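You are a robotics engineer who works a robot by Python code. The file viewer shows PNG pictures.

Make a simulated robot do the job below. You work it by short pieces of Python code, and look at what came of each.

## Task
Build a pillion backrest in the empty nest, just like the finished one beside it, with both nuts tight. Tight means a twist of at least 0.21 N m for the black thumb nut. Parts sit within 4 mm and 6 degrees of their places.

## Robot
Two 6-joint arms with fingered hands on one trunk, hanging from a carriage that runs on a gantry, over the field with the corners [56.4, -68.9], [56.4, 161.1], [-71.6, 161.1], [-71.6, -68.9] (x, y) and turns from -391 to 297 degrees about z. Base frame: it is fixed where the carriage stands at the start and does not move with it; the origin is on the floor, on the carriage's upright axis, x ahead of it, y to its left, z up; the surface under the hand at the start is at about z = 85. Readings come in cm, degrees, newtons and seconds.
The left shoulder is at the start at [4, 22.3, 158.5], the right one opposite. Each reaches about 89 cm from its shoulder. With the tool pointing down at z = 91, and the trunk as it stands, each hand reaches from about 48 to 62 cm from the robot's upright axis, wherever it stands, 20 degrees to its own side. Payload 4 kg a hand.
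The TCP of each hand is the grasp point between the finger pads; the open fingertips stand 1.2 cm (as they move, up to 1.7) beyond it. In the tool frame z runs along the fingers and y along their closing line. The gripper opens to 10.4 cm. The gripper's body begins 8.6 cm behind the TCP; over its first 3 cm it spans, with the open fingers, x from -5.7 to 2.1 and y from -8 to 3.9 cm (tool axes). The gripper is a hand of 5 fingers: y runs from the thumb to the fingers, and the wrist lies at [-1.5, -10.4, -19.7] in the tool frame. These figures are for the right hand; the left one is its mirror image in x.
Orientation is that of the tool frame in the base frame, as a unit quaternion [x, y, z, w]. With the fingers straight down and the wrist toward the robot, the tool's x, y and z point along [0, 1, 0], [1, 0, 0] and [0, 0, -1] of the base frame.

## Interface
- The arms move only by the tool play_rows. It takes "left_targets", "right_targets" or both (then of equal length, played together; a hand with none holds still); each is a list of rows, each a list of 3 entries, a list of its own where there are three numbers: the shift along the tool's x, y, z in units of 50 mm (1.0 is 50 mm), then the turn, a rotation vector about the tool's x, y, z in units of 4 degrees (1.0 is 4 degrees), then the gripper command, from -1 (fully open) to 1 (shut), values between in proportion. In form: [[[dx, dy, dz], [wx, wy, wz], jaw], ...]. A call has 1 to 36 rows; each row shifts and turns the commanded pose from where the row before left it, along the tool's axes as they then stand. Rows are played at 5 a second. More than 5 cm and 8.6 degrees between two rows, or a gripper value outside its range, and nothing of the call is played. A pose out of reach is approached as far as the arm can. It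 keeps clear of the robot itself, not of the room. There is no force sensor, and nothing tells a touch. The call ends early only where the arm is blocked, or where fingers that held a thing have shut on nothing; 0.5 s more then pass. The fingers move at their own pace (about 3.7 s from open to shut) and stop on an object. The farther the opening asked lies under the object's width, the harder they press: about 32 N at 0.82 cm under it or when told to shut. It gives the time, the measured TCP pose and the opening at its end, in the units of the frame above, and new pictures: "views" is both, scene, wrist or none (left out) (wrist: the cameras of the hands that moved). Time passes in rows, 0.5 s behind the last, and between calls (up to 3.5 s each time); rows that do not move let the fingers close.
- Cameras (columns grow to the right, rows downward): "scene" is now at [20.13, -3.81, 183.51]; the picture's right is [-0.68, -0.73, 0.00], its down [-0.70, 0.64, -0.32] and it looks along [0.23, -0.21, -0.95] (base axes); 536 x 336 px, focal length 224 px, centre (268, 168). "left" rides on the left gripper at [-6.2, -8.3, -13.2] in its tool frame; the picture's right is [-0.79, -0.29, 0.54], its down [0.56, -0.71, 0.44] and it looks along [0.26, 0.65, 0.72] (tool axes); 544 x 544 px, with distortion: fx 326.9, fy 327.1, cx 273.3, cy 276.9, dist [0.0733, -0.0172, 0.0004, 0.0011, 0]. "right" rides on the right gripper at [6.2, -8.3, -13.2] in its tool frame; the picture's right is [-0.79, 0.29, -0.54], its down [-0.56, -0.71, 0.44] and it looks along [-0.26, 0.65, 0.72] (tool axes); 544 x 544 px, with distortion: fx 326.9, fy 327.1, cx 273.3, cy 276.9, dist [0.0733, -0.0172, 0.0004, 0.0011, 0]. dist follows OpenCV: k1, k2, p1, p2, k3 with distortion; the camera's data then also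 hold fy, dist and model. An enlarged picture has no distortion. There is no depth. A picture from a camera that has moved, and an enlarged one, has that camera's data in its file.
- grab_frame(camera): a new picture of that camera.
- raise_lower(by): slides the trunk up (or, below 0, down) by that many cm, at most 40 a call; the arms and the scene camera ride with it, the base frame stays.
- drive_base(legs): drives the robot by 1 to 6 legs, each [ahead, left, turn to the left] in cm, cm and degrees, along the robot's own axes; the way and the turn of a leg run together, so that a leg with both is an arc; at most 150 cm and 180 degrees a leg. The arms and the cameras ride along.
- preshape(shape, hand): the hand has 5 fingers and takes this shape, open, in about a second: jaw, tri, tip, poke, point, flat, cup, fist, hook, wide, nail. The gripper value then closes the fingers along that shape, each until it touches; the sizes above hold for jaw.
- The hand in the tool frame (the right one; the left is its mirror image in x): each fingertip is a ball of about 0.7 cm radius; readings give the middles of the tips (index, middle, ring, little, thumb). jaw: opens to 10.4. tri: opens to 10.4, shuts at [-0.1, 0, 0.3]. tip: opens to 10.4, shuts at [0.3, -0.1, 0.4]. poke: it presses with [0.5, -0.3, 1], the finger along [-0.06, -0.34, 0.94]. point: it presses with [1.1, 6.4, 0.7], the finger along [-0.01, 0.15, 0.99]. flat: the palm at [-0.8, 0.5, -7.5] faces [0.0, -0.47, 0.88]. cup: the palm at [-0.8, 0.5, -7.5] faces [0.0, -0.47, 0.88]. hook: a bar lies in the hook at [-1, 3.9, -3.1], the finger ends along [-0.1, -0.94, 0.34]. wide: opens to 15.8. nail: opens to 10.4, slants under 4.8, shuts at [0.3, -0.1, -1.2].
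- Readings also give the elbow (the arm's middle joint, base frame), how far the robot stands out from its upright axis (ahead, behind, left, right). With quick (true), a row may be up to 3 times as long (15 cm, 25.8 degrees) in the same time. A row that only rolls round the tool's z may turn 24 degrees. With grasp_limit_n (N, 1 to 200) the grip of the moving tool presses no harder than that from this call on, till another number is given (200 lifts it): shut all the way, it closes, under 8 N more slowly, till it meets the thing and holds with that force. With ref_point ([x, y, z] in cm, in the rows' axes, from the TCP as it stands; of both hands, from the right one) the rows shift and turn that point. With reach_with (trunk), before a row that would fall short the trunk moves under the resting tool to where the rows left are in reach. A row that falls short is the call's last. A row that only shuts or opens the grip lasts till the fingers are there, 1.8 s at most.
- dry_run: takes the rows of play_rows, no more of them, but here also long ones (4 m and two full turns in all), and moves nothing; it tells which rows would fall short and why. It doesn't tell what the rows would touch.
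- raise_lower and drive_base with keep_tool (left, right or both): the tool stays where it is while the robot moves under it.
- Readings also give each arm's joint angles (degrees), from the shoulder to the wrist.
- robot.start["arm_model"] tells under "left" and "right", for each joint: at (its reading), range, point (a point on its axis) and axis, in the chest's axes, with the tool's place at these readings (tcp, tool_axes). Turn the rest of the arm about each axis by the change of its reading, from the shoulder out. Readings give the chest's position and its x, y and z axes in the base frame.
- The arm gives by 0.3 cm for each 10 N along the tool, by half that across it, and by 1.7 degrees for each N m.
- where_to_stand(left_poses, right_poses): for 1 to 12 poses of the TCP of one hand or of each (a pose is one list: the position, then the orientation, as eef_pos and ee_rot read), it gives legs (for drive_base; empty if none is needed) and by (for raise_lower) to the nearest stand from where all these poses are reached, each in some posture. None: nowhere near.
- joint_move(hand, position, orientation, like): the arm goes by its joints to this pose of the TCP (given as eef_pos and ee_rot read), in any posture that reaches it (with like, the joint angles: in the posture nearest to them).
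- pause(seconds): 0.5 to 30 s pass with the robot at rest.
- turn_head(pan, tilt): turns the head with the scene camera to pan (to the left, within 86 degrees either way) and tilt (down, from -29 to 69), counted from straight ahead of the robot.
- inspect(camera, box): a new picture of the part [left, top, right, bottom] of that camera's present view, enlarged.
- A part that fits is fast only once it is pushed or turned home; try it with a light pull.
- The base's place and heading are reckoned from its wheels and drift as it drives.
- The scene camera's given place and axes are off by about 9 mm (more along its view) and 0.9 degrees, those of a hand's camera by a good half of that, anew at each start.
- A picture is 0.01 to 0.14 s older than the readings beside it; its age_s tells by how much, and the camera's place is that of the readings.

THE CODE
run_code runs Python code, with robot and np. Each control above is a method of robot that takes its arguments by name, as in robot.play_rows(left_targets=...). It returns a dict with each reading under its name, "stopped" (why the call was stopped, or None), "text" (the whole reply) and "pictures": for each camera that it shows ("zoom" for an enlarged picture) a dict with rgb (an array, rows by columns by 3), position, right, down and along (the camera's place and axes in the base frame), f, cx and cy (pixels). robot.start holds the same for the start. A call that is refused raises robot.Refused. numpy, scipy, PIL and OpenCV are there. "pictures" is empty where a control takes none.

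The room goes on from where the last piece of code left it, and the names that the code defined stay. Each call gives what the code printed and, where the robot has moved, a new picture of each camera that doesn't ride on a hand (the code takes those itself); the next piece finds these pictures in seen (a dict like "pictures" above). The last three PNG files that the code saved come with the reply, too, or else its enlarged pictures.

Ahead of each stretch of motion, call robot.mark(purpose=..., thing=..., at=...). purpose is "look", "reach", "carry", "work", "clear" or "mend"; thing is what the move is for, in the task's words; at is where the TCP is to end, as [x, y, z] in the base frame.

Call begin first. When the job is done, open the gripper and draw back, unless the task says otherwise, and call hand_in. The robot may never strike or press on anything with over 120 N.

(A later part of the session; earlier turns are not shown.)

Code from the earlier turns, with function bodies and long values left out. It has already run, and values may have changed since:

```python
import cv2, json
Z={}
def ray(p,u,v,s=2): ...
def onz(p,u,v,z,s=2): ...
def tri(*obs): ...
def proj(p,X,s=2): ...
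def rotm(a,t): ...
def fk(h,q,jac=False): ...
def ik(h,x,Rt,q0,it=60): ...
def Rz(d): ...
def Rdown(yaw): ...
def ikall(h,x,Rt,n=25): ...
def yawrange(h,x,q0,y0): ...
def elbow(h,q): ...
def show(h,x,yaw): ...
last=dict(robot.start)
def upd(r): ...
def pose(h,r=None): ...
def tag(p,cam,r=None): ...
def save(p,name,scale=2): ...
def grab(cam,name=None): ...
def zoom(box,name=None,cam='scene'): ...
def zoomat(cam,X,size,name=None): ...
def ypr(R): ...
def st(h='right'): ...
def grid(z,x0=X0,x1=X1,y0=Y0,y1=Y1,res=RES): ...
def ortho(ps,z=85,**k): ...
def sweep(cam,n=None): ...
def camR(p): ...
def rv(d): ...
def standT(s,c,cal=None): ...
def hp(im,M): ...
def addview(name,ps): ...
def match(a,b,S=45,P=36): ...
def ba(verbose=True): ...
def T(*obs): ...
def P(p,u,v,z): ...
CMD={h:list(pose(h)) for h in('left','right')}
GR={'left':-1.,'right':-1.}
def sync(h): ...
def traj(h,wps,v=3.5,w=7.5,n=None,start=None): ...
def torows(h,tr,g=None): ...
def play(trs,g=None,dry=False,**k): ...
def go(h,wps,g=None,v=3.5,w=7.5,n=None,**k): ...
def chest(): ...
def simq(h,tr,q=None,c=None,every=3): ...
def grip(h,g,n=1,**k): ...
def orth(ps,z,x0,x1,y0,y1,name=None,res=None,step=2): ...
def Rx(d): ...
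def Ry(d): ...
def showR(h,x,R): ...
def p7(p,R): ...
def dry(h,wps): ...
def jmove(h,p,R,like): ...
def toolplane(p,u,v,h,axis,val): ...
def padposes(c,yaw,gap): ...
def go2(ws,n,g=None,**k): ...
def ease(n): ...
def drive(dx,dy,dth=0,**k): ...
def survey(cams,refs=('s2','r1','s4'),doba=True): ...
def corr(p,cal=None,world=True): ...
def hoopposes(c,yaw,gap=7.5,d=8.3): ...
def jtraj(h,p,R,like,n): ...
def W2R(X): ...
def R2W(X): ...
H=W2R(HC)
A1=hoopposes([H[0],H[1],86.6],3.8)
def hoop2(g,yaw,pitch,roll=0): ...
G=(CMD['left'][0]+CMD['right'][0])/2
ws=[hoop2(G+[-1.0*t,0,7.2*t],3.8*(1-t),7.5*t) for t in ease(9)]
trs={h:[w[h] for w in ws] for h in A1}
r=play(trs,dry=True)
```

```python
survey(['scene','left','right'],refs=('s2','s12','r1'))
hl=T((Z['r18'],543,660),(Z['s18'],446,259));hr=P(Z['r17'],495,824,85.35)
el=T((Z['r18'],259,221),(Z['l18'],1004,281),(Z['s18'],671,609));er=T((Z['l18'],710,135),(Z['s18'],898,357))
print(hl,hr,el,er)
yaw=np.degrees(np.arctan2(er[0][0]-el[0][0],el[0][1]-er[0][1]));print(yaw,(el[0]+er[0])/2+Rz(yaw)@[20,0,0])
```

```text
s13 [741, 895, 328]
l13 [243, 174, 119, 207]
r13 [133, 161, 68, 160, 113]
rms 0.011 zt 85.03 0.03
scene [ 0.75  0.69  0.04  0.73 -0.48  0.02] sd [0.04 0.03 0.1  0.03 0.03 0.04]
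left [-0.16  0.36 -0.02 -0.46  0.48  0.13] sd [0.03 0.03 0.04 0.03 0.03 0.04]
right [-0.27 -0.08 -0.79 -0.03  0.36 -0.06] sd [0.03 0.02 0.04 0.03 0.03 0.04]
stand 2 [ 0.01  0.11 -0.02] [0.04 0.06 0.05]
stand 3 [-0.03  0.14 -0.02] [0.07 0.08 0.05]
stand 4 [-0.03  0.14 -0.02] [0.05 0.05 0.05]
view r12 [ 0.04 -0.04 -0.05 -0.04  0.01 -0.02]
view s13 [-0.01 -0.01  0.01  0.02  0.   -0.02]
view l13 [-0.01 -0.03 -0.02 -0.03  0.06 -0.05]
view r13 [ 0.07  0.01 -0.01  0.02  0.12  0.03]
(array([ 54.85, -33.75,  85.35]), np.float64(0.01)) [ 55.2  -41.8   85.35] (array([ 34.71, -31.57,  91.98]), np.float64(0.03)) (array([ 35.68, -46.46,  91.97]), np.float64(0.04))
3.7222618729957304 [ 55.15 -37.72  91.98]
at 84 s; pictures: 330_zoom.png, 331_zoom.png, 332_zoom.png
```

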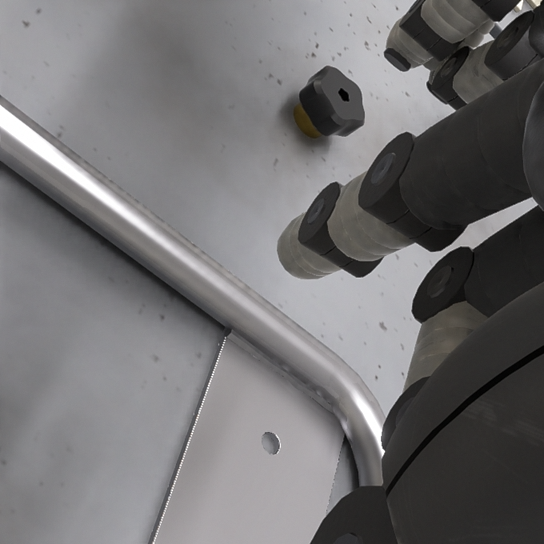

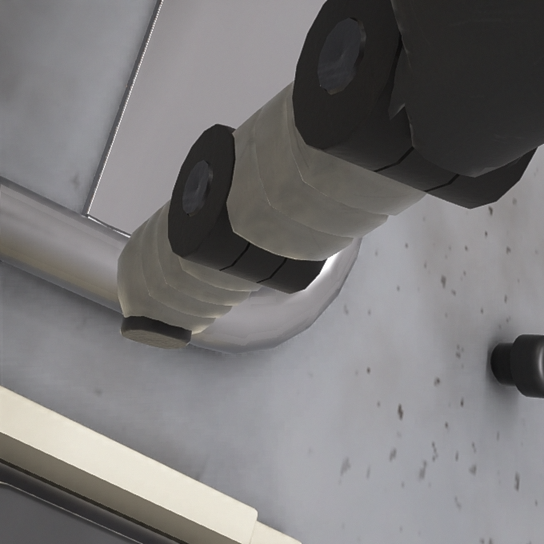

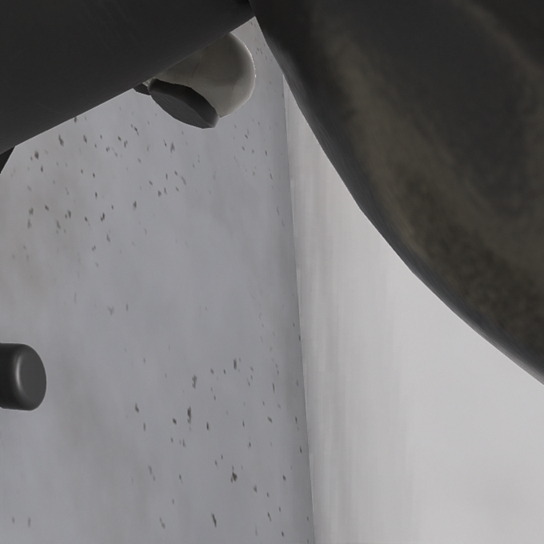

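```python
upd(robot.preshape(shape='nail',hand='left'));GR['left']=-1.
for h in CMD: sync(h)
H=W2R([55.1,-37.76,85]);HY=3.6
A=hoopposes([H[0],H[1],90],HY,d=5.5)
robot.mark(purpose='mend',thing='chrome hoop',at=[49.9,-45.7,85])
go2([A],12,g=0.46)
for h in CMD: st(h);print(h,pose(h)[0]-CMD[h][0],last[h+'_fingertips'])
Z['r19']=grab('right','a');Z['l19']=grab('left','b');Z['l19z']=zoomat('left',pose('right')[0]+[0,0,2],130,'c')
```

```text
left t 88.5 pos [ 49.29 -30.66  89.76] yaw/tilt -86.22 [ 0.02 -0.46] w 2.81 q [3.2, -3.6, 0.0, 56.0, -141.5, 61.9, 74.4] stopped None base [13.99, -34.18, -0.5] chest [13.66, -34.18, 158.34]
left [ 0.12  0.08 -0.24] [[-0.79, 1.98, -1.16], [0.98, -0.42, -4.64], [2.59, -0.68, -5.47], [4.21, -0.93, -6.29], [-0.12, -2.24, -1.3]]
right t 88.5 pos [ 50.11 -45.57  90.1 ] yaw/tilt 93.32 [-0.23 -0.01] w 2.77 q [7.2, 4.1, 0.0, 52.0, -135.9, 69.5, 65.8] stopped None base [13.99, -34.18, -0.5] chest [13.66, -34.18, 158.34]
right [-0.    0.14  0.1 ] [[0.8, 1.96, -1.22], [-0.99, -0.41, -4.74], [-2.63, -0.7, -5.46], [-4.2, -0.97, -6.2], [0.0, -2.21, -1.29]]
at 89 s; pictures: scene, a.png, b.png, c.png
```

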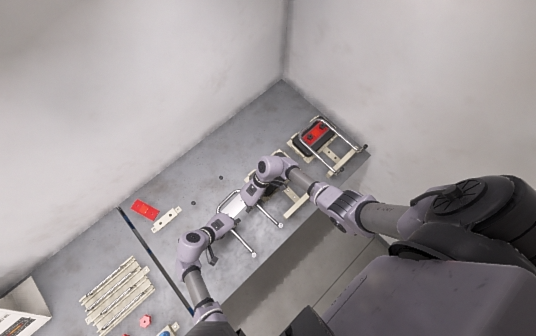

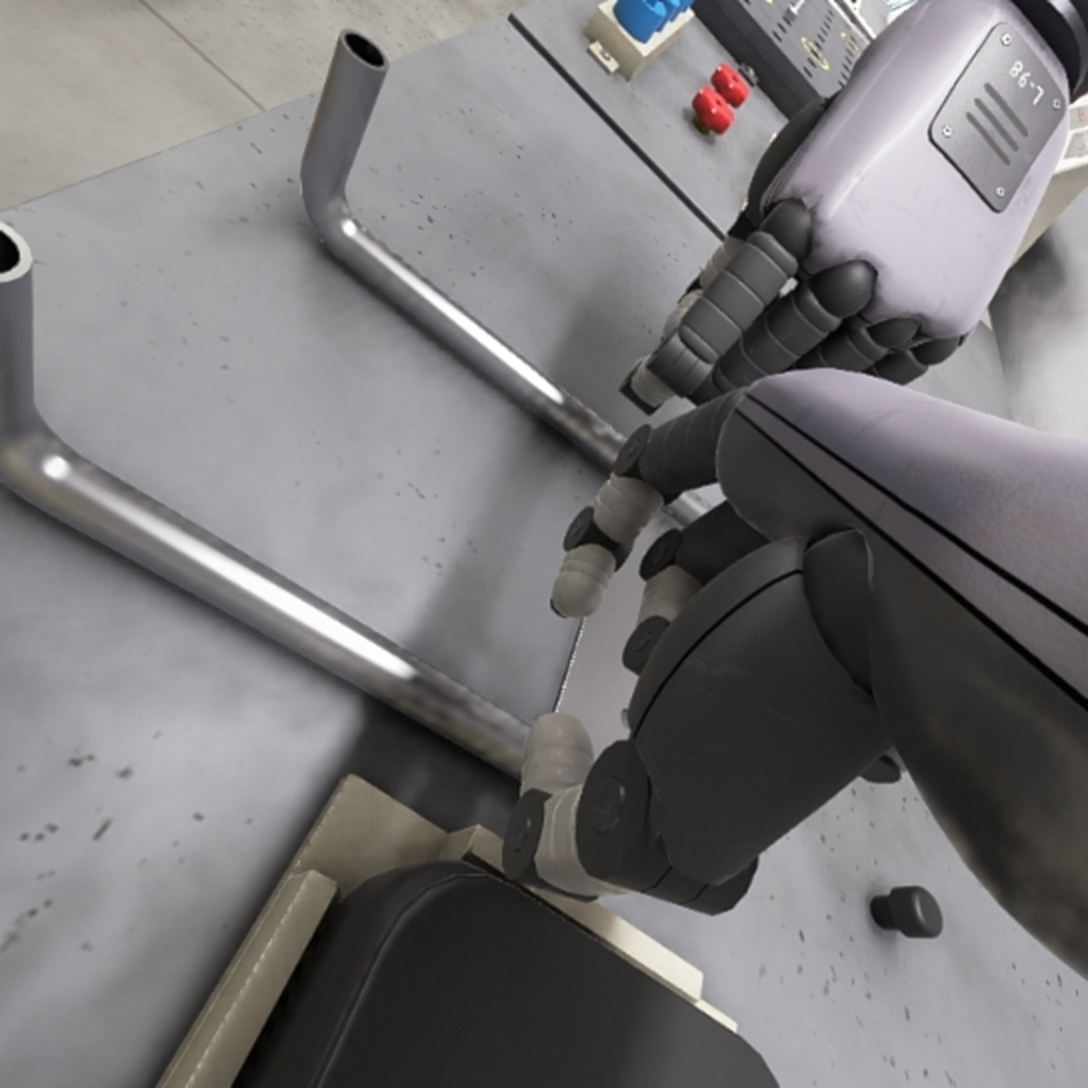

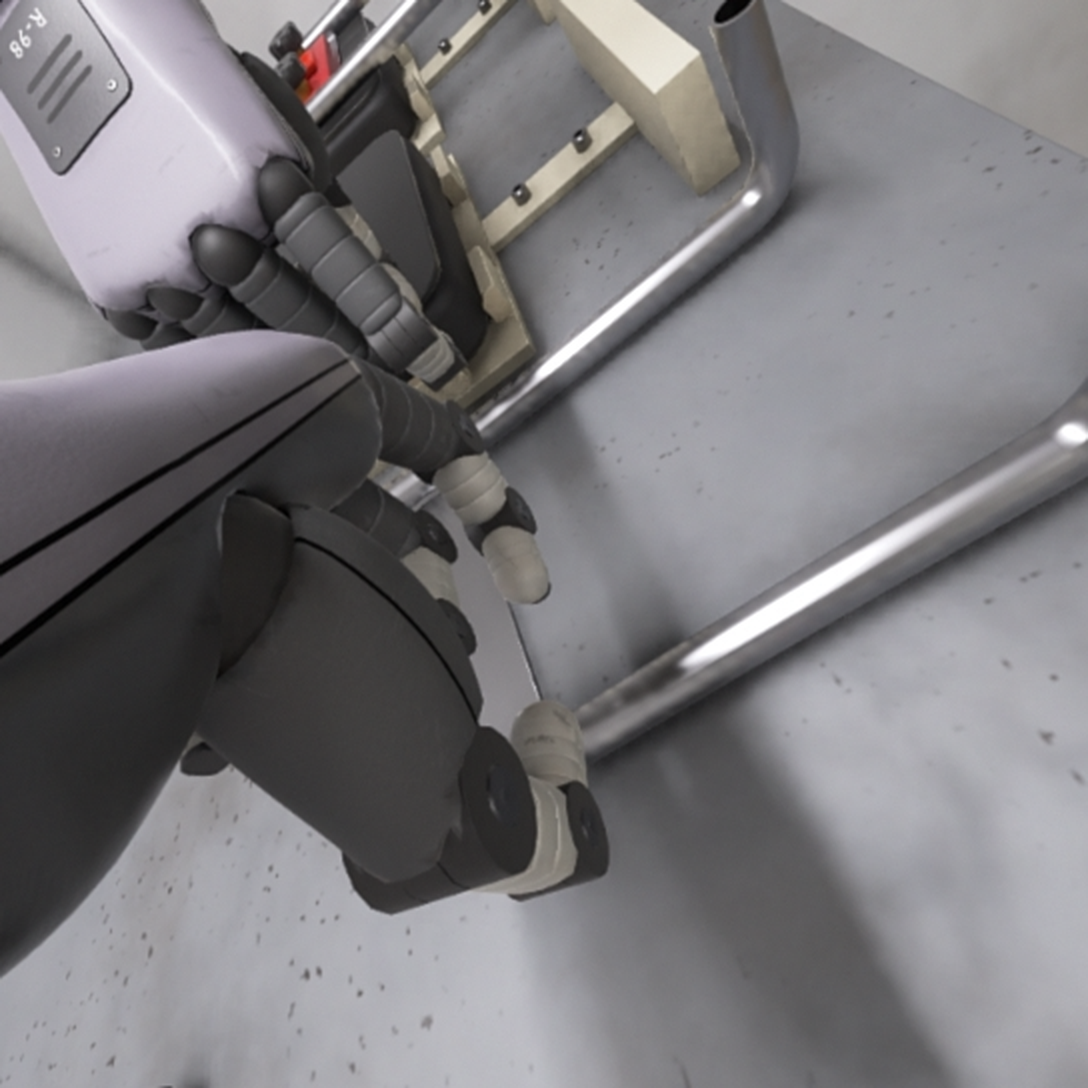

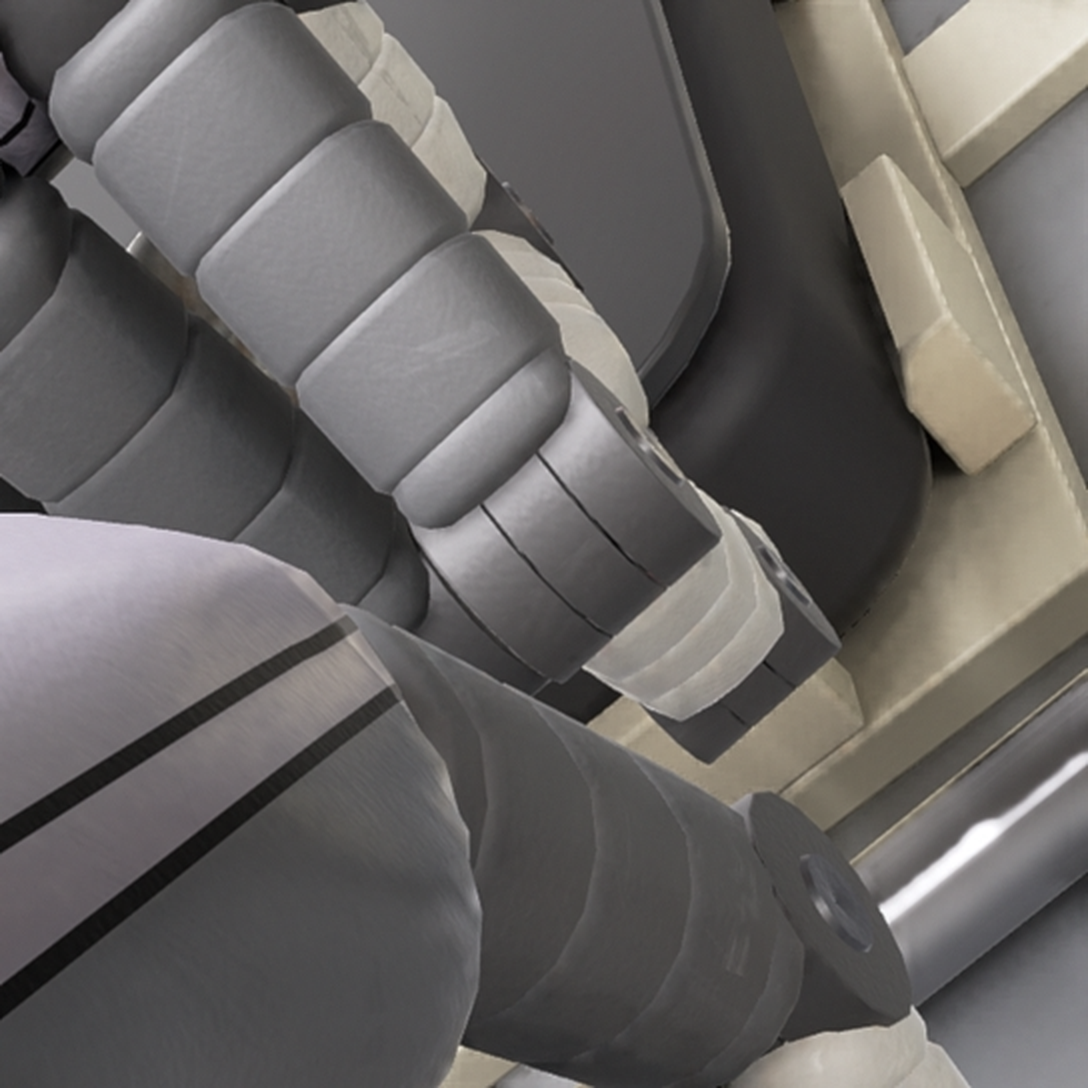

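```python
print(toolplane(Z['r19'],522,832,'right',0,0.87),toolplane(Z['r19'],603,808,'right',0,1.33),toolplane(Z['r19'],578,530,'right',0,1.5),toolplane(Z['r19'],631,452,'right',0,1.7))
A=hoopposes([H[0],H[1],84.45],HY,d=5.5)
robot.mark(purpose='mend',thing='chrome hoop',at=(A['left'][0]+[0,3,0]).tolist())
sync('left');go('left',[A['left']],v=1.5)
def rep(h): st(h);print('   err',pose(h)[0]-CMD[h][0],'tips',last[h+'_fingertips'])
rep('left')
grip('left',1,3,grasp_limit_n=12);rep('left')
Z['l20']=grab('left','a');Z['l20z']=zoomat('left',pose('left')[0]+[0,0,1.3],150,'b')
```

```text
[ 0.87 -4.59 -2.23] [ 1.33 -4.89 -5.44] [ 1.5   3.97 -1.18] [ 1.7   5.53 -3.27]
left t 90.8 pos [ 48.93 -30.78  84.64] yaw/tilt -86.22 [-0.01  0.23] w 2.81 q [11.1, -3.6, 0.0, 32.7, -134.7, 50.6, 63.0] stopped None base [13.99, -34.18, -0.5] chest [13.65, -34.18, 158.34]
   err [-0.24 -0.04  0.19] tips [[-0.79, 1.98, -1.16], [0.98, -0.42, -4.64], [2.59, -0.68, -5.47], [4.21, -0.93, -6.29], [-0.12, -2.24, -1.3]]
left t 92.9 pos [ 48.98 -30.8   84.61] yaw/tilt -86.22 [-0.01  0.23] w 1.24 q [11.3, -3.6, 0.0, 32.3, -134.6, 50.4, 62.9] stopped None base [13.99, -34.18, -0.5] chest [13.64, -34.17, 158.34]
   err [-0.19 -0.06  0.16] tips [[-0.68, 1.21, -1.2], [1.09, -0.42, -5.41], [2.65, -0.7, -6.32], [4.18, -0.93, -6.81], [0.01, -1.26, -1.28]]
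at 93 s; pictures: scene, a.png, b.png
```

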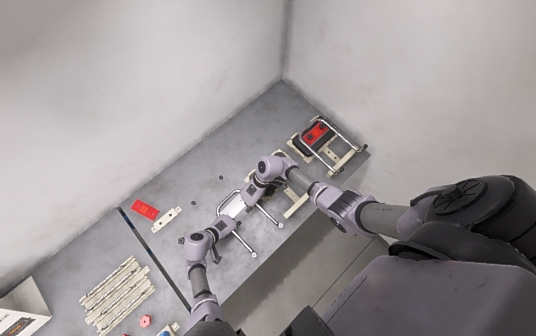

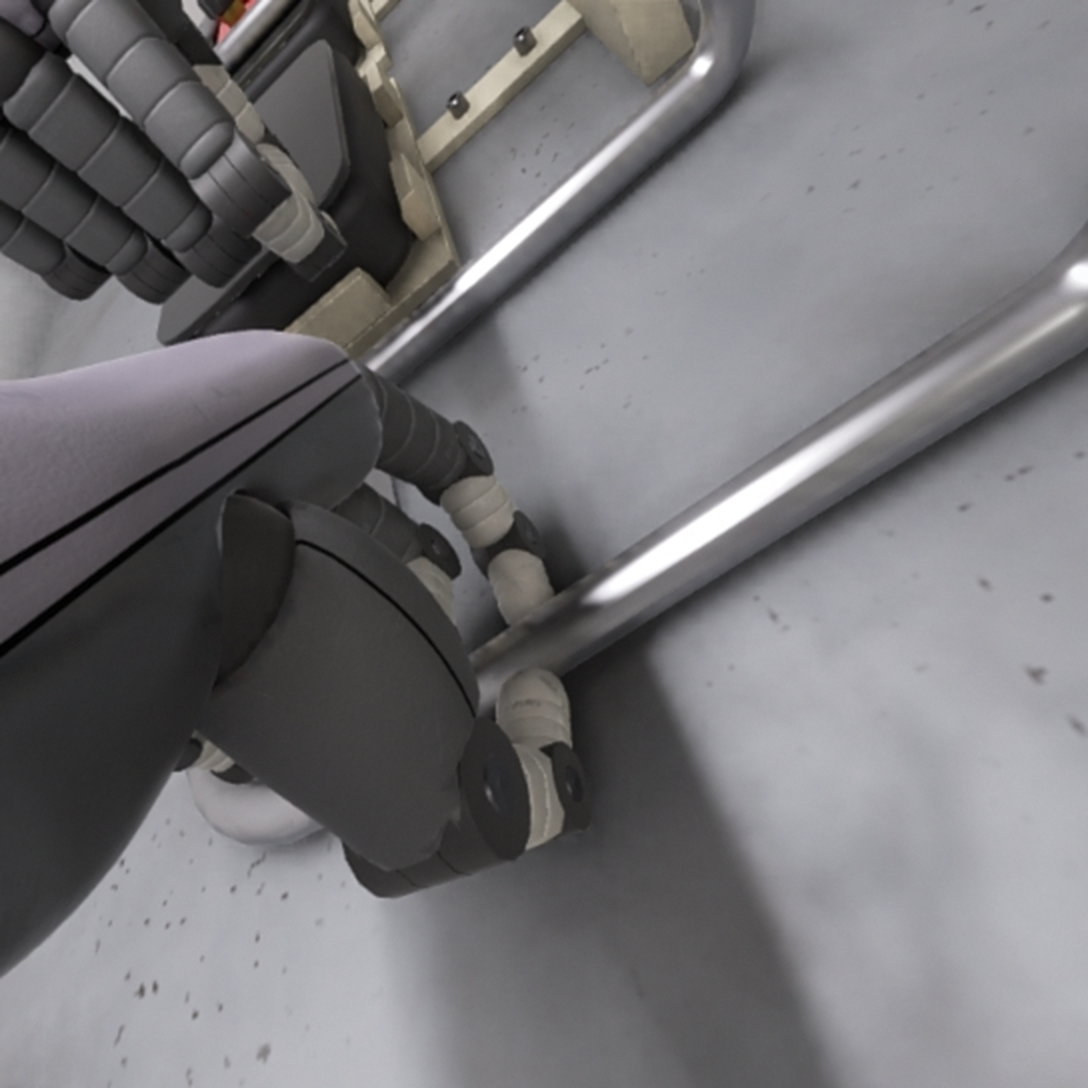

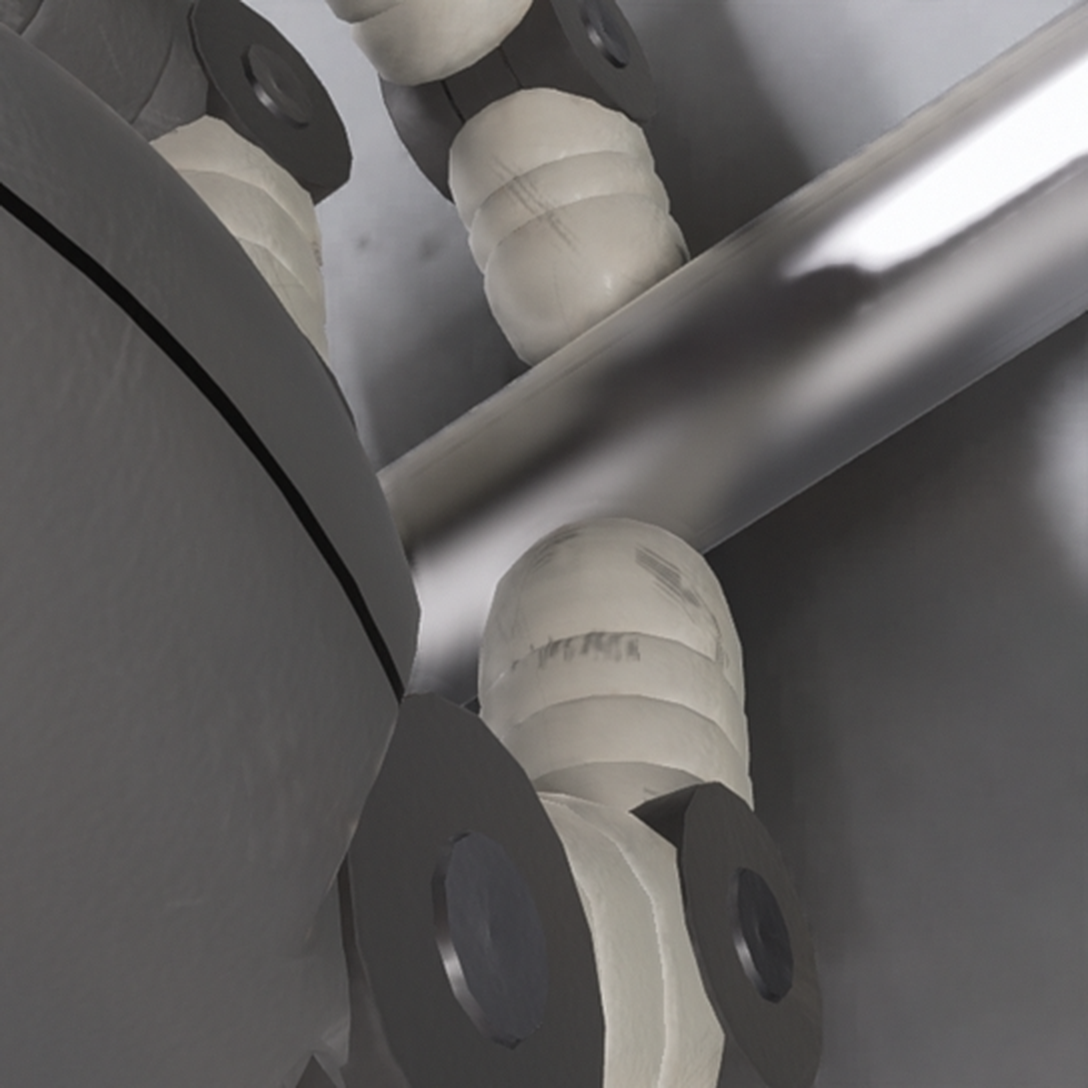

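```python
pl,Rl=CMD['left'];pr,Rr=CMD['right']
play({'left':[(pl+[0,3.1*t,0.3*min(1,3*t)],Rl) for t in ease(6)],'right':[(pr+[-0.2*t,3.0*t,-1.5*t],Rr) for t in ease(6)]})
rep('left');rep('right')
Z['r21']=grab('right','a');Z['s21']=zoomat('scene',[46,-35,88],125,'b')
```

```text
left t 94.5 pos [ 48.91 -27.85  84.86] yaw/tilt -86.22 [-0.01  0.23] w 1.17 q [9.7, -0.9, 0.0, 35.7, -132.9, 53.4, 62.5] stopped None base [13.99, -34.18, -0.5] chest [13.65, -34.19, 158.34]
   err [-0.26 -0.21  0.11] tips [[-0.68, 1.21, -1.2], [1.05, -0.3, -5.85], [2.78, -0.42, -6.5], [4.32, -0.75, -7.01], [0.01, -1.26, -1.28]]
right t 94.5 pos [ 49.9  -42.7   88.55] yaw/tilt 93.32 [-0.23  0.11] w 2.77 q [8.7, 0.9, 0.0, 46.9, -137.9, 65.5, 64.7] stopped None base [13.99, -34.18, -0.5] chest [13.65, -34.19, 158.34]
   err [-0.01  0.01  0.05] tips [[0.8, 1.96, -1.22], [-0.99, -0.41, -4.74], [-2.63, -0.7, -5.46], [-4.2, -0.97, -6.2], [0.0, -2.21, -1.29]]
at 95 s; pictures: scene, a.png, b.png
```

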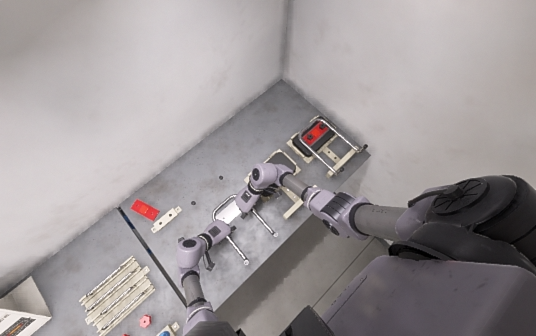

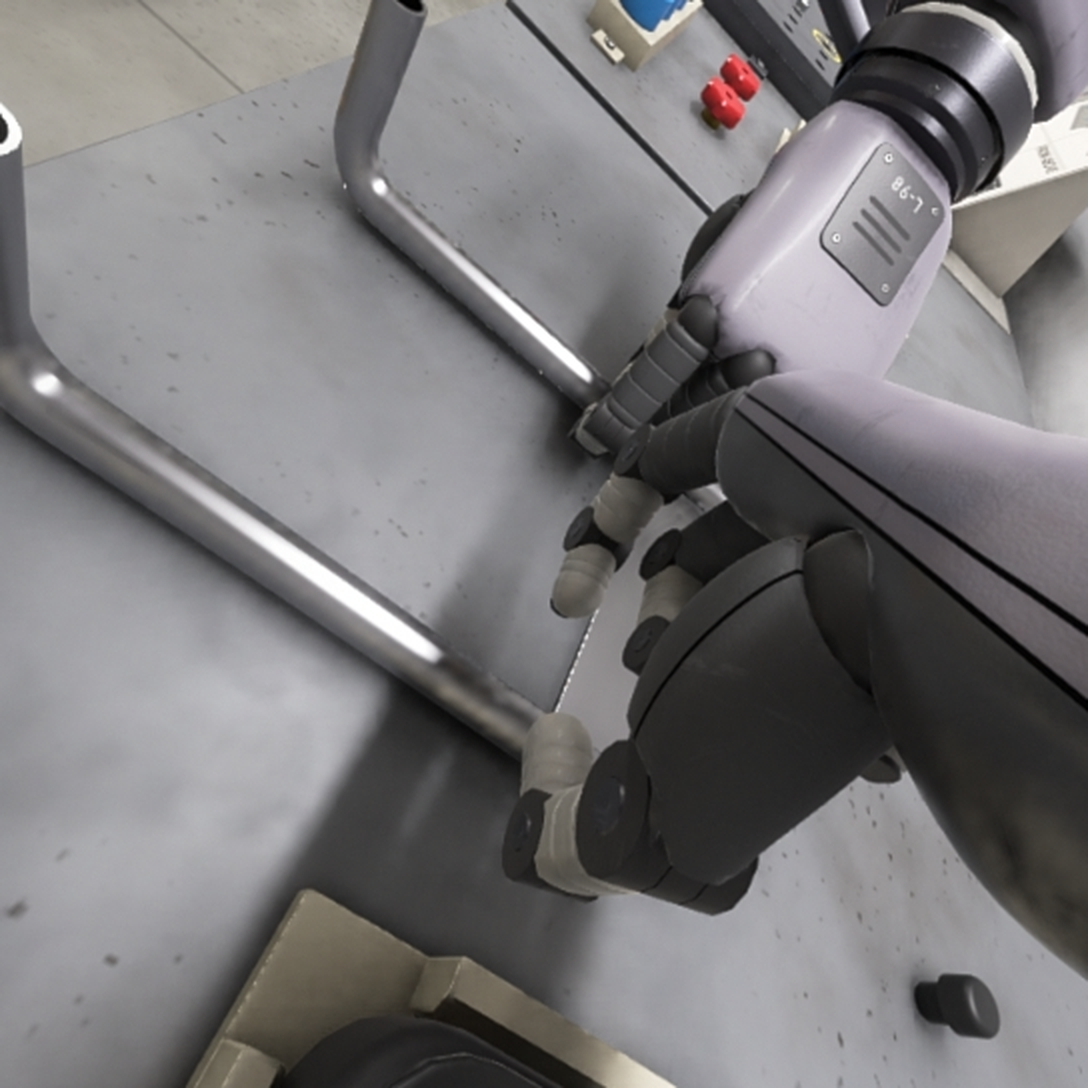

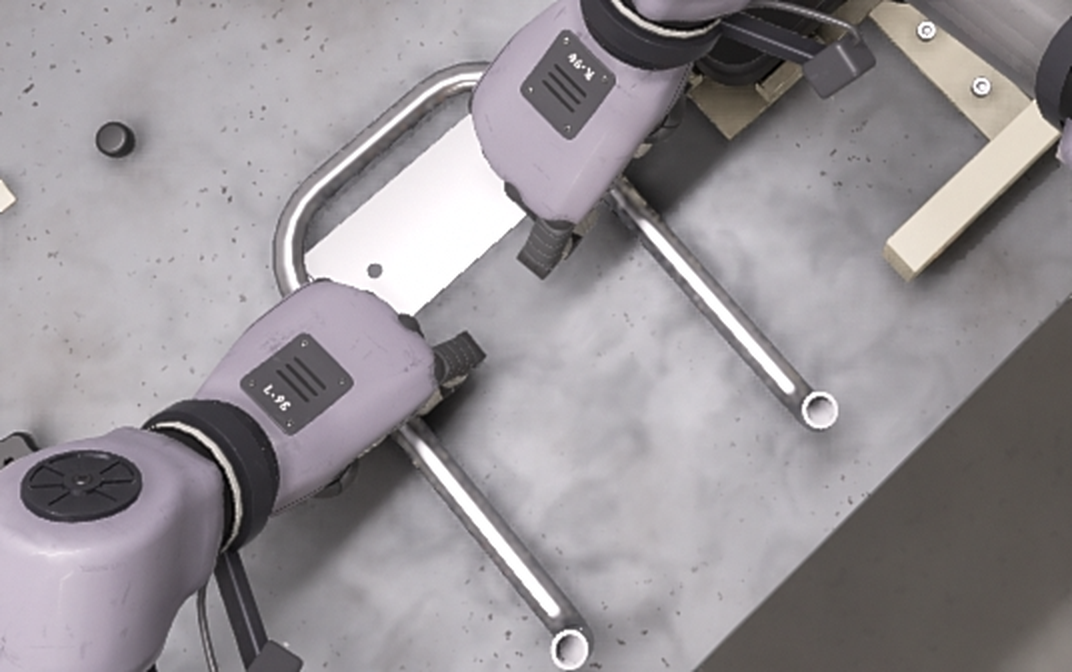

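```python
el=P(Z['s21'],570,649,92.2);er=P(Z['s21'],820,410,92.0);hl=P(Z['s21'],375,270,85.5)
HY=np.degrees(np.arctan2(er[0]-el[0],el[1]-er[1]));H=W2R(hl+Rz(HY)@[0,-4,0]);print(el,er,hl,HY,H,(el+er)/2+Rz(HY)@[20,0,0])
print('left tcp in hoop frame',Rz(HY).T@(pose('left')[0]-H))
d=-(Rz(HY).T@(pose('left')[0]-H))[0]
A=hoopposes([H[0],H[1],84.42],HY,d=d)
robot.mark(purpose='mend',thing='chrome hoop',at=A['right'][0].tolist())
sync('right');go('right',[(A['right'][0]+[0,0,2.3],A['right'][1]),A['right']],v=1.3,w=3);rep('right')
grip('right',1,3,grasp_limit_n=12);rep('right')
Z['r22']=grab('right','a');Z['r22z']=zoomat('right',pose('right')[0]+[0,0,1.3],150,'b')
```

```text
[ 34.69 -27.66  92.2 ] [ 34.52 -42.58  92.  ] [ 54.64 -31.25  85.5 ] -0.6472501888999135 [ 54.63 -35.37  85.5 ] [ 54.61 -35.34  92.1 ]
left tcp in hoop frame [-5.8   7.45 -0.64]
right t 96.1 pos [ 48.83 -42.78  84.52] yaw/tilt 89.31 [-0.   -0.23] w 2.77 q [11.4, 0.7, 0.0, 32.6, -131.6, 55.1, 57.4] stopped None base [13.99, -34.18, -0.5] chest [13.65, -34.19, 158.35]
   err [0.09 0.02 0.1 ] tips [[0.8, 1.96, -1.22], [-0.99, -0.41, -4.74], [-2.63, -0.7, -5.46], [-4.2, -0.97, -6.2], [0.05, -2.14, -1.26]]
right t 98.4 pos [ 48.74 -42.78  84.33] yaw/tilt 89.2 [-0.   -0.11] w 1.39 q [11.2, 0.7, 0.0, 32.6, -131.5, 54.9, 57.5] stopped None base [13.99, -34.18, -0.5] chest [13.64, -34.18, 158.34]
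   err [-0.    0.02 -0.09] tips [[0.65, 1.27, -1.34], [-0.94, -0.43, -5.6], [-2.75, -0.71, -6.3], [-4.17, -0.91, -6.83], [0.05, -1.22, -1.43]]
at 98 s; pictures: scene, a.png, b.png
```

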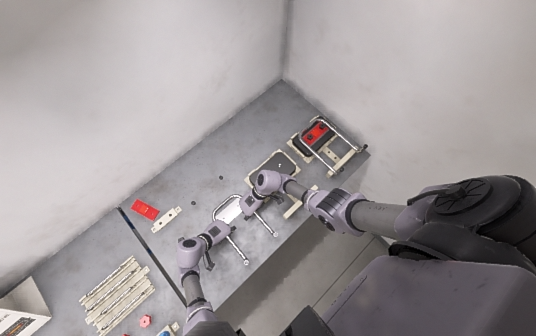

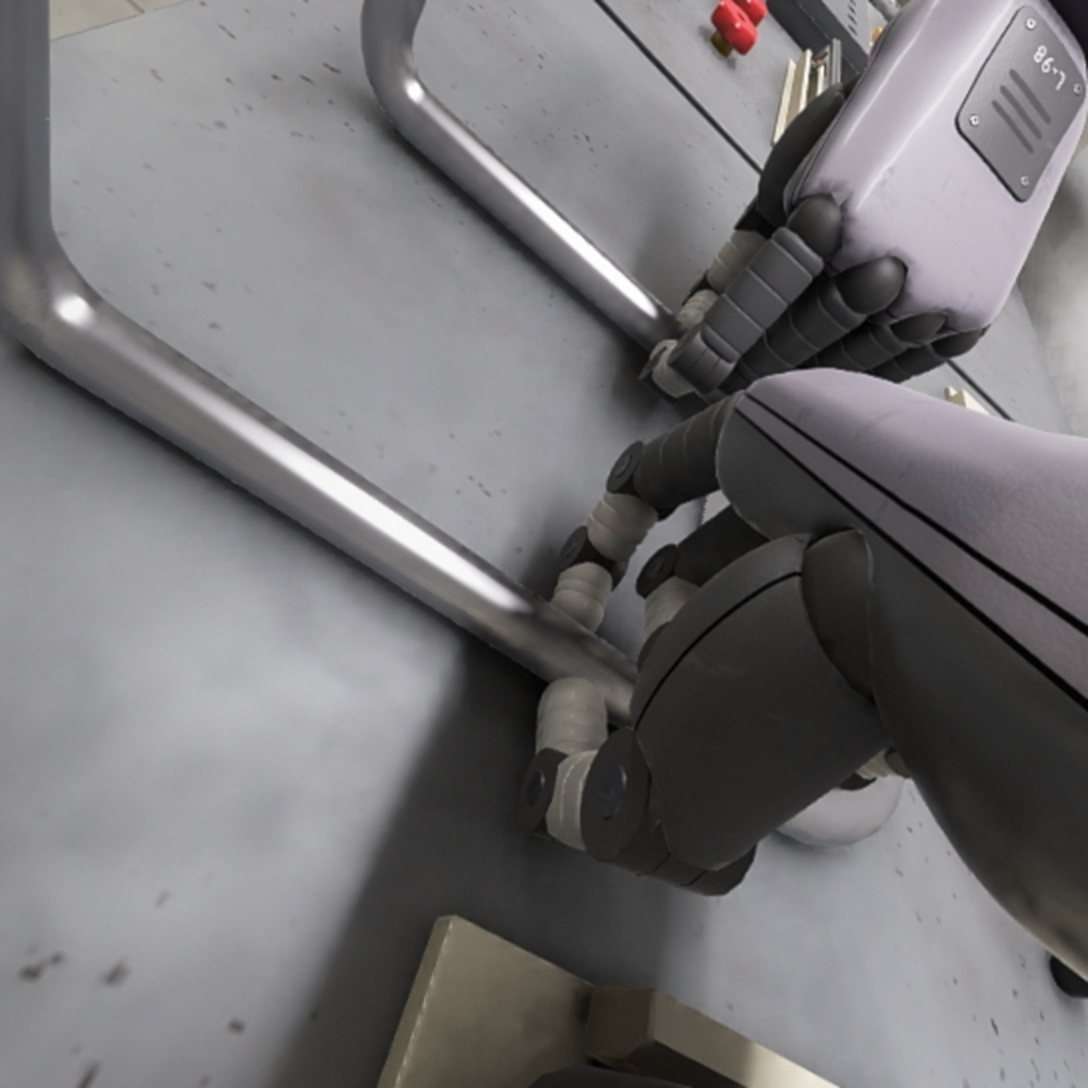

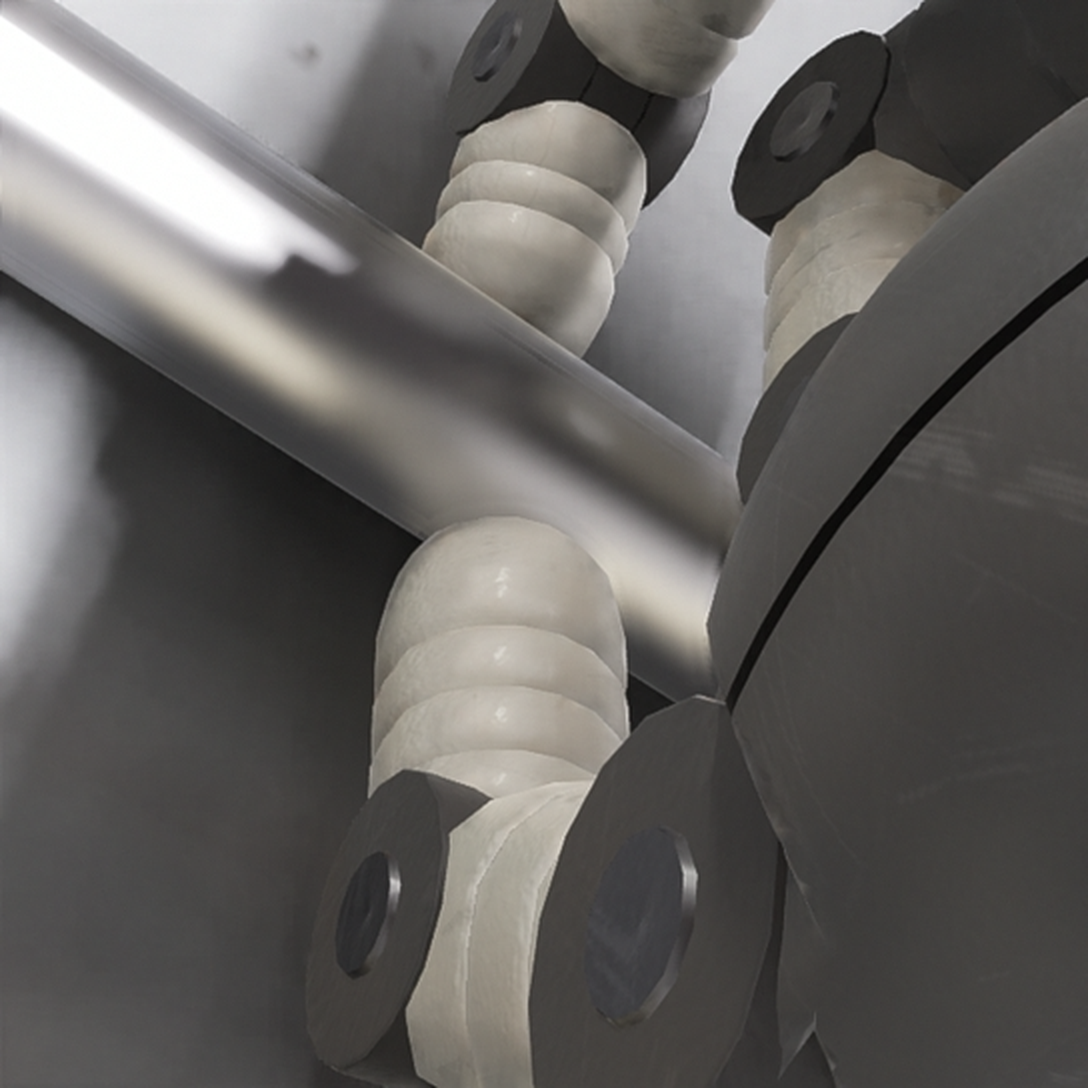

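```python
robot.mark(purpose='carry',thing='chrome hoop',at=[48.6,-67.5,89.3])
Z['l22']=grab('left')
pl,Rl=CMD['left'];pr,Rr=CMD['right']
play({'left':[(pl+[0,0,1.3*t],Rl) for t in ease(4)],'right':[(pr+[0,0,1.6*t],Rr) for t in ease(4)]})
rep('left');rep('right')
Z['r23']=grab('right');Z['l23']=grab('left')
def diff(a,b,name):
    ga=cv2.cvtColor(a['rgb'],cv2.COLOR_RGB2GRAY);gb=cv2.cvtColor(b['rgb'],cv2.COLOR_RGB2GRAY);save(dict(rgb=np.dstack([ga,gb,gb])),name)
diff(Z['r22'],Z['r23'],'a');diff(Z['l22'],Z['l23'],'b')
```

```text
left t 99.5 pos [ 48.81 -27.75  86.26] yaw/tilt -86.22 [-0.01  0.23] w 1.2 q [7.4, -0.8, 0.0, 42.3, -135.0, 56.5, 66.2] stopped None base [13.99, -34.18, -0.5] chest [13.63, -34.19, 158.34]
   err [-0.36 -0.11  0.21] tips [[-0.68, 1.21, -1.2], [1.05, -0.3, -5.85], [2.78, -0.42, -6.5], [4.32, -0.75, -7.01], [0.01, -1.26, -1.28]]
right t 99.5 pos [ 48.77 -42.75  85.82] yaw/tilt 89.2 [-0.   -0.11] w 1.3 q [8.3, 0.9, 0.0, 40.7, -133.8, 58.5, 61.9] stopped None base [13.99, -34.18, -0.5] chest [13.63, -34.19, 158.34]
   err [ 0.03  0.05 -0.2 ] tips [[0.71, 1.31, -1.23], [-1.02, -0.29, -5.81], [-2.68, -0.44, -6.53], [-4.34, -0.74, -7.0], [0.05, -1.22, -1.43]]
at 100 s; pictures: scene, a.png, b.png
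```

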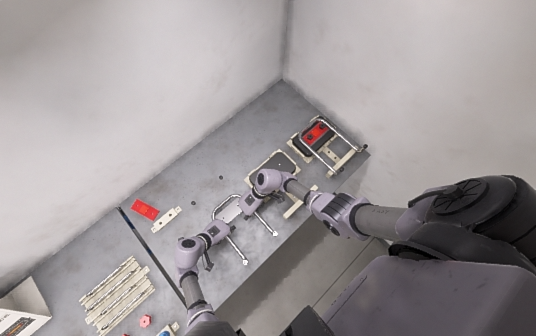

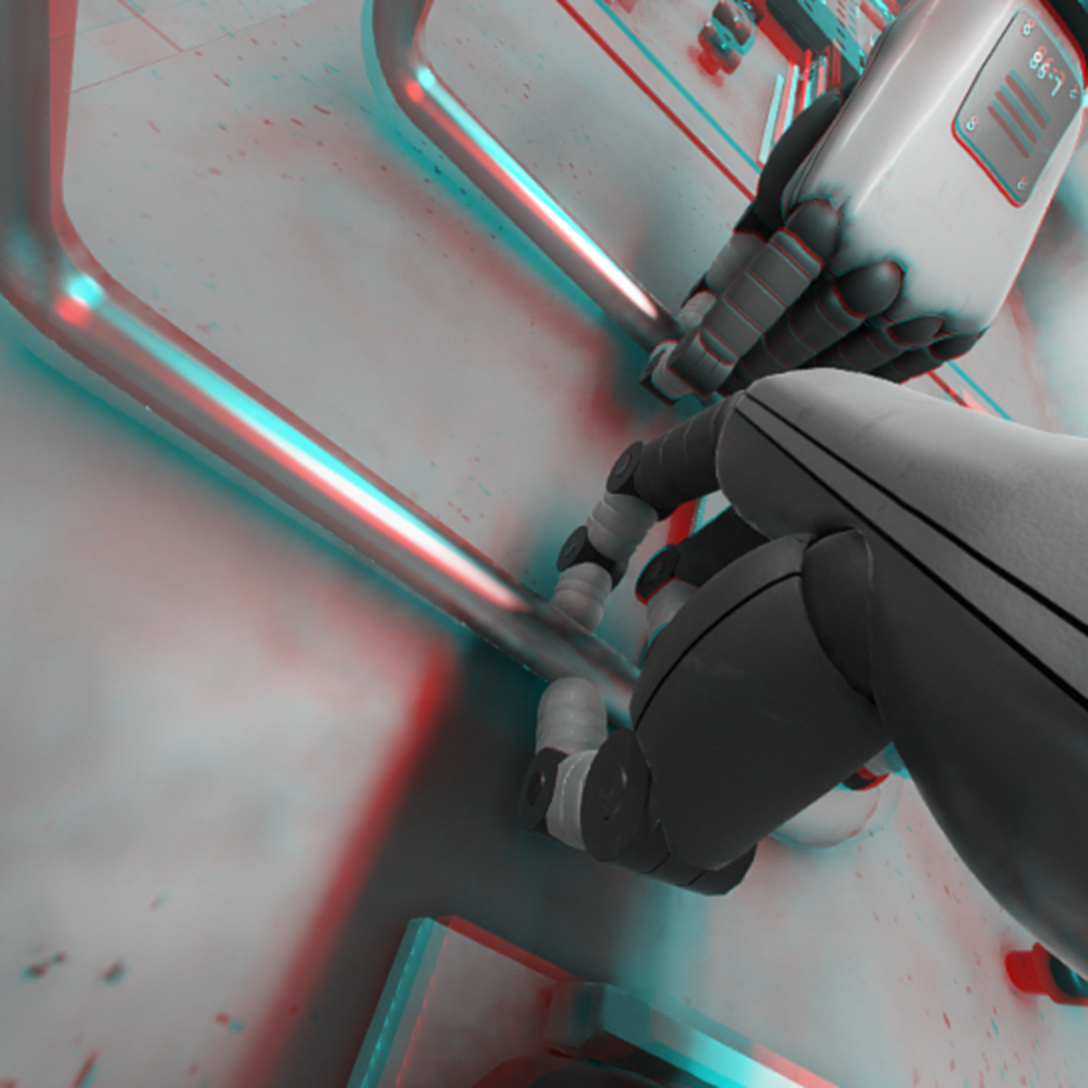

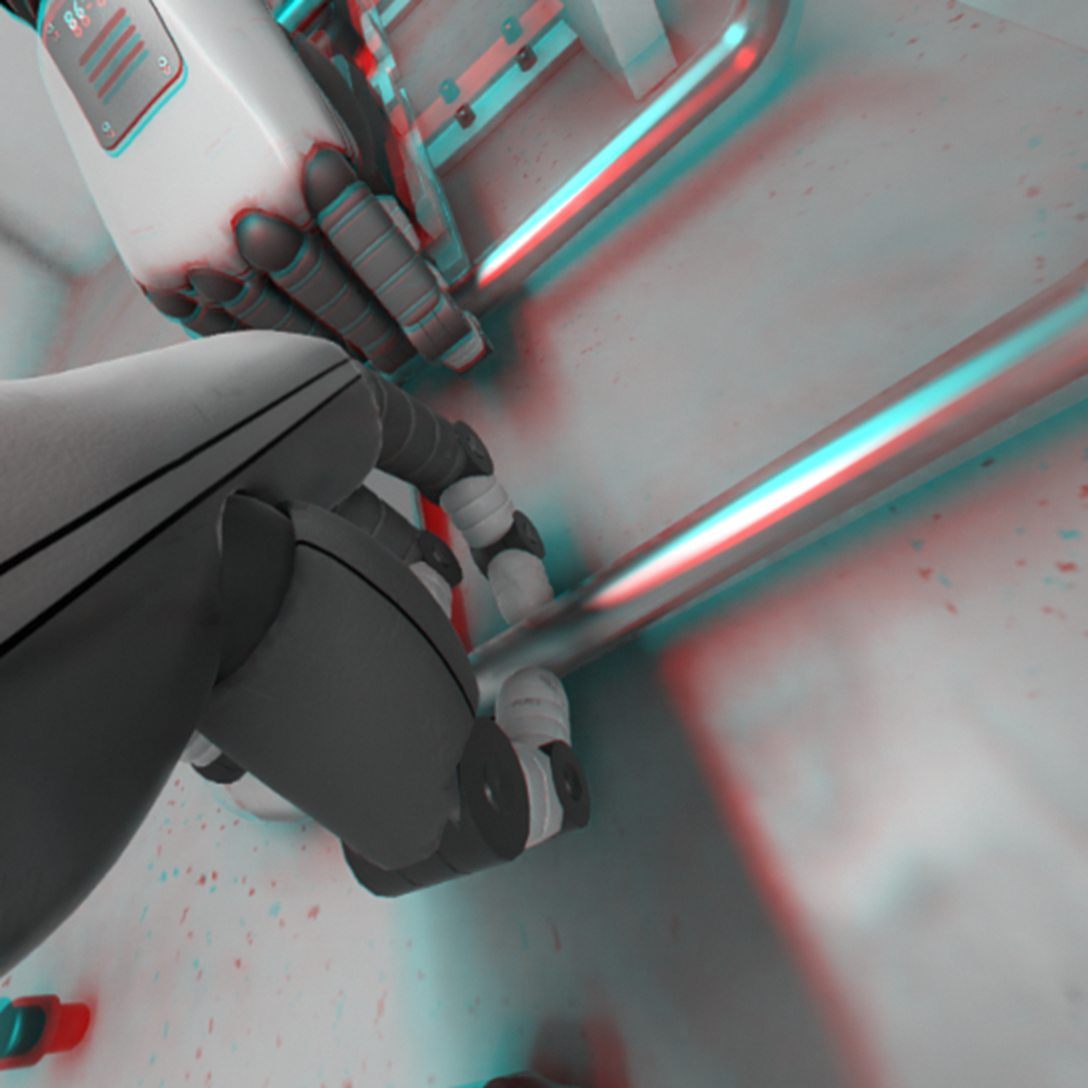

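```python
za=zoomat('right',pose('right')[0]+[-2,0,1.3],200);zb=zoomat('left',pose('left')[0]+[-2,0,1.3],200)
upd(robot.pause(seconds=3))
Z['r24']=grab('right');Z['l24']=grab('left')
za2=zoomat('right',pose('right')[0]+[-2,0,1.3],200);zb2=zoomat('left',pose('left')[0]+[-2,0,1.3],200)
diff(Z['r23'],Z['r24'],'a');diff(zb,zb2,'b');rep('left');rep('right')
```

```text
left t 102.5 pos [ 48.98 -27.66  86.18] yaw/tilt -86.22 [-0.01  0.23] w 1.2 q [7.5, -0.8, 0.0, 42.2, -135.0, 56.4, 66.2] stopped None base [13.99, -34.18, -0.5] chest [13.64, -34.18, 158.34]
   err [-0.19 -0.02  0.13] tips [[-0.68, 1.21, -1.2], [1.05, -0.3, -5.85], [2.78, -0.42, -6.5], [4.32, -0.75, -7.01], [0.01, -1.26, -1.28]]
right t 102.5 pos [ 48.69 -42.8   85.84] yaw/tilt 89.2 [-0.   -0.11] w 1.29 q [8.4, 0.9, 0.0, 40.5, -133.8, 58.5, 61.8] stopped None base [13.99, -34.18, -0.5] chest [13.64, -34.18, 158.34]
   err [-0.05  0.   -0.18] tips [[0.71, 1.31, -1.23], [-1.02, -0.29, -5.81], [-2.68, -0.44, -6.53], [-4.34, -0.74, -7.0], [0.05, -1.22, -1.43]]
at 103 s; pictures: scene, a.png, b.png
```

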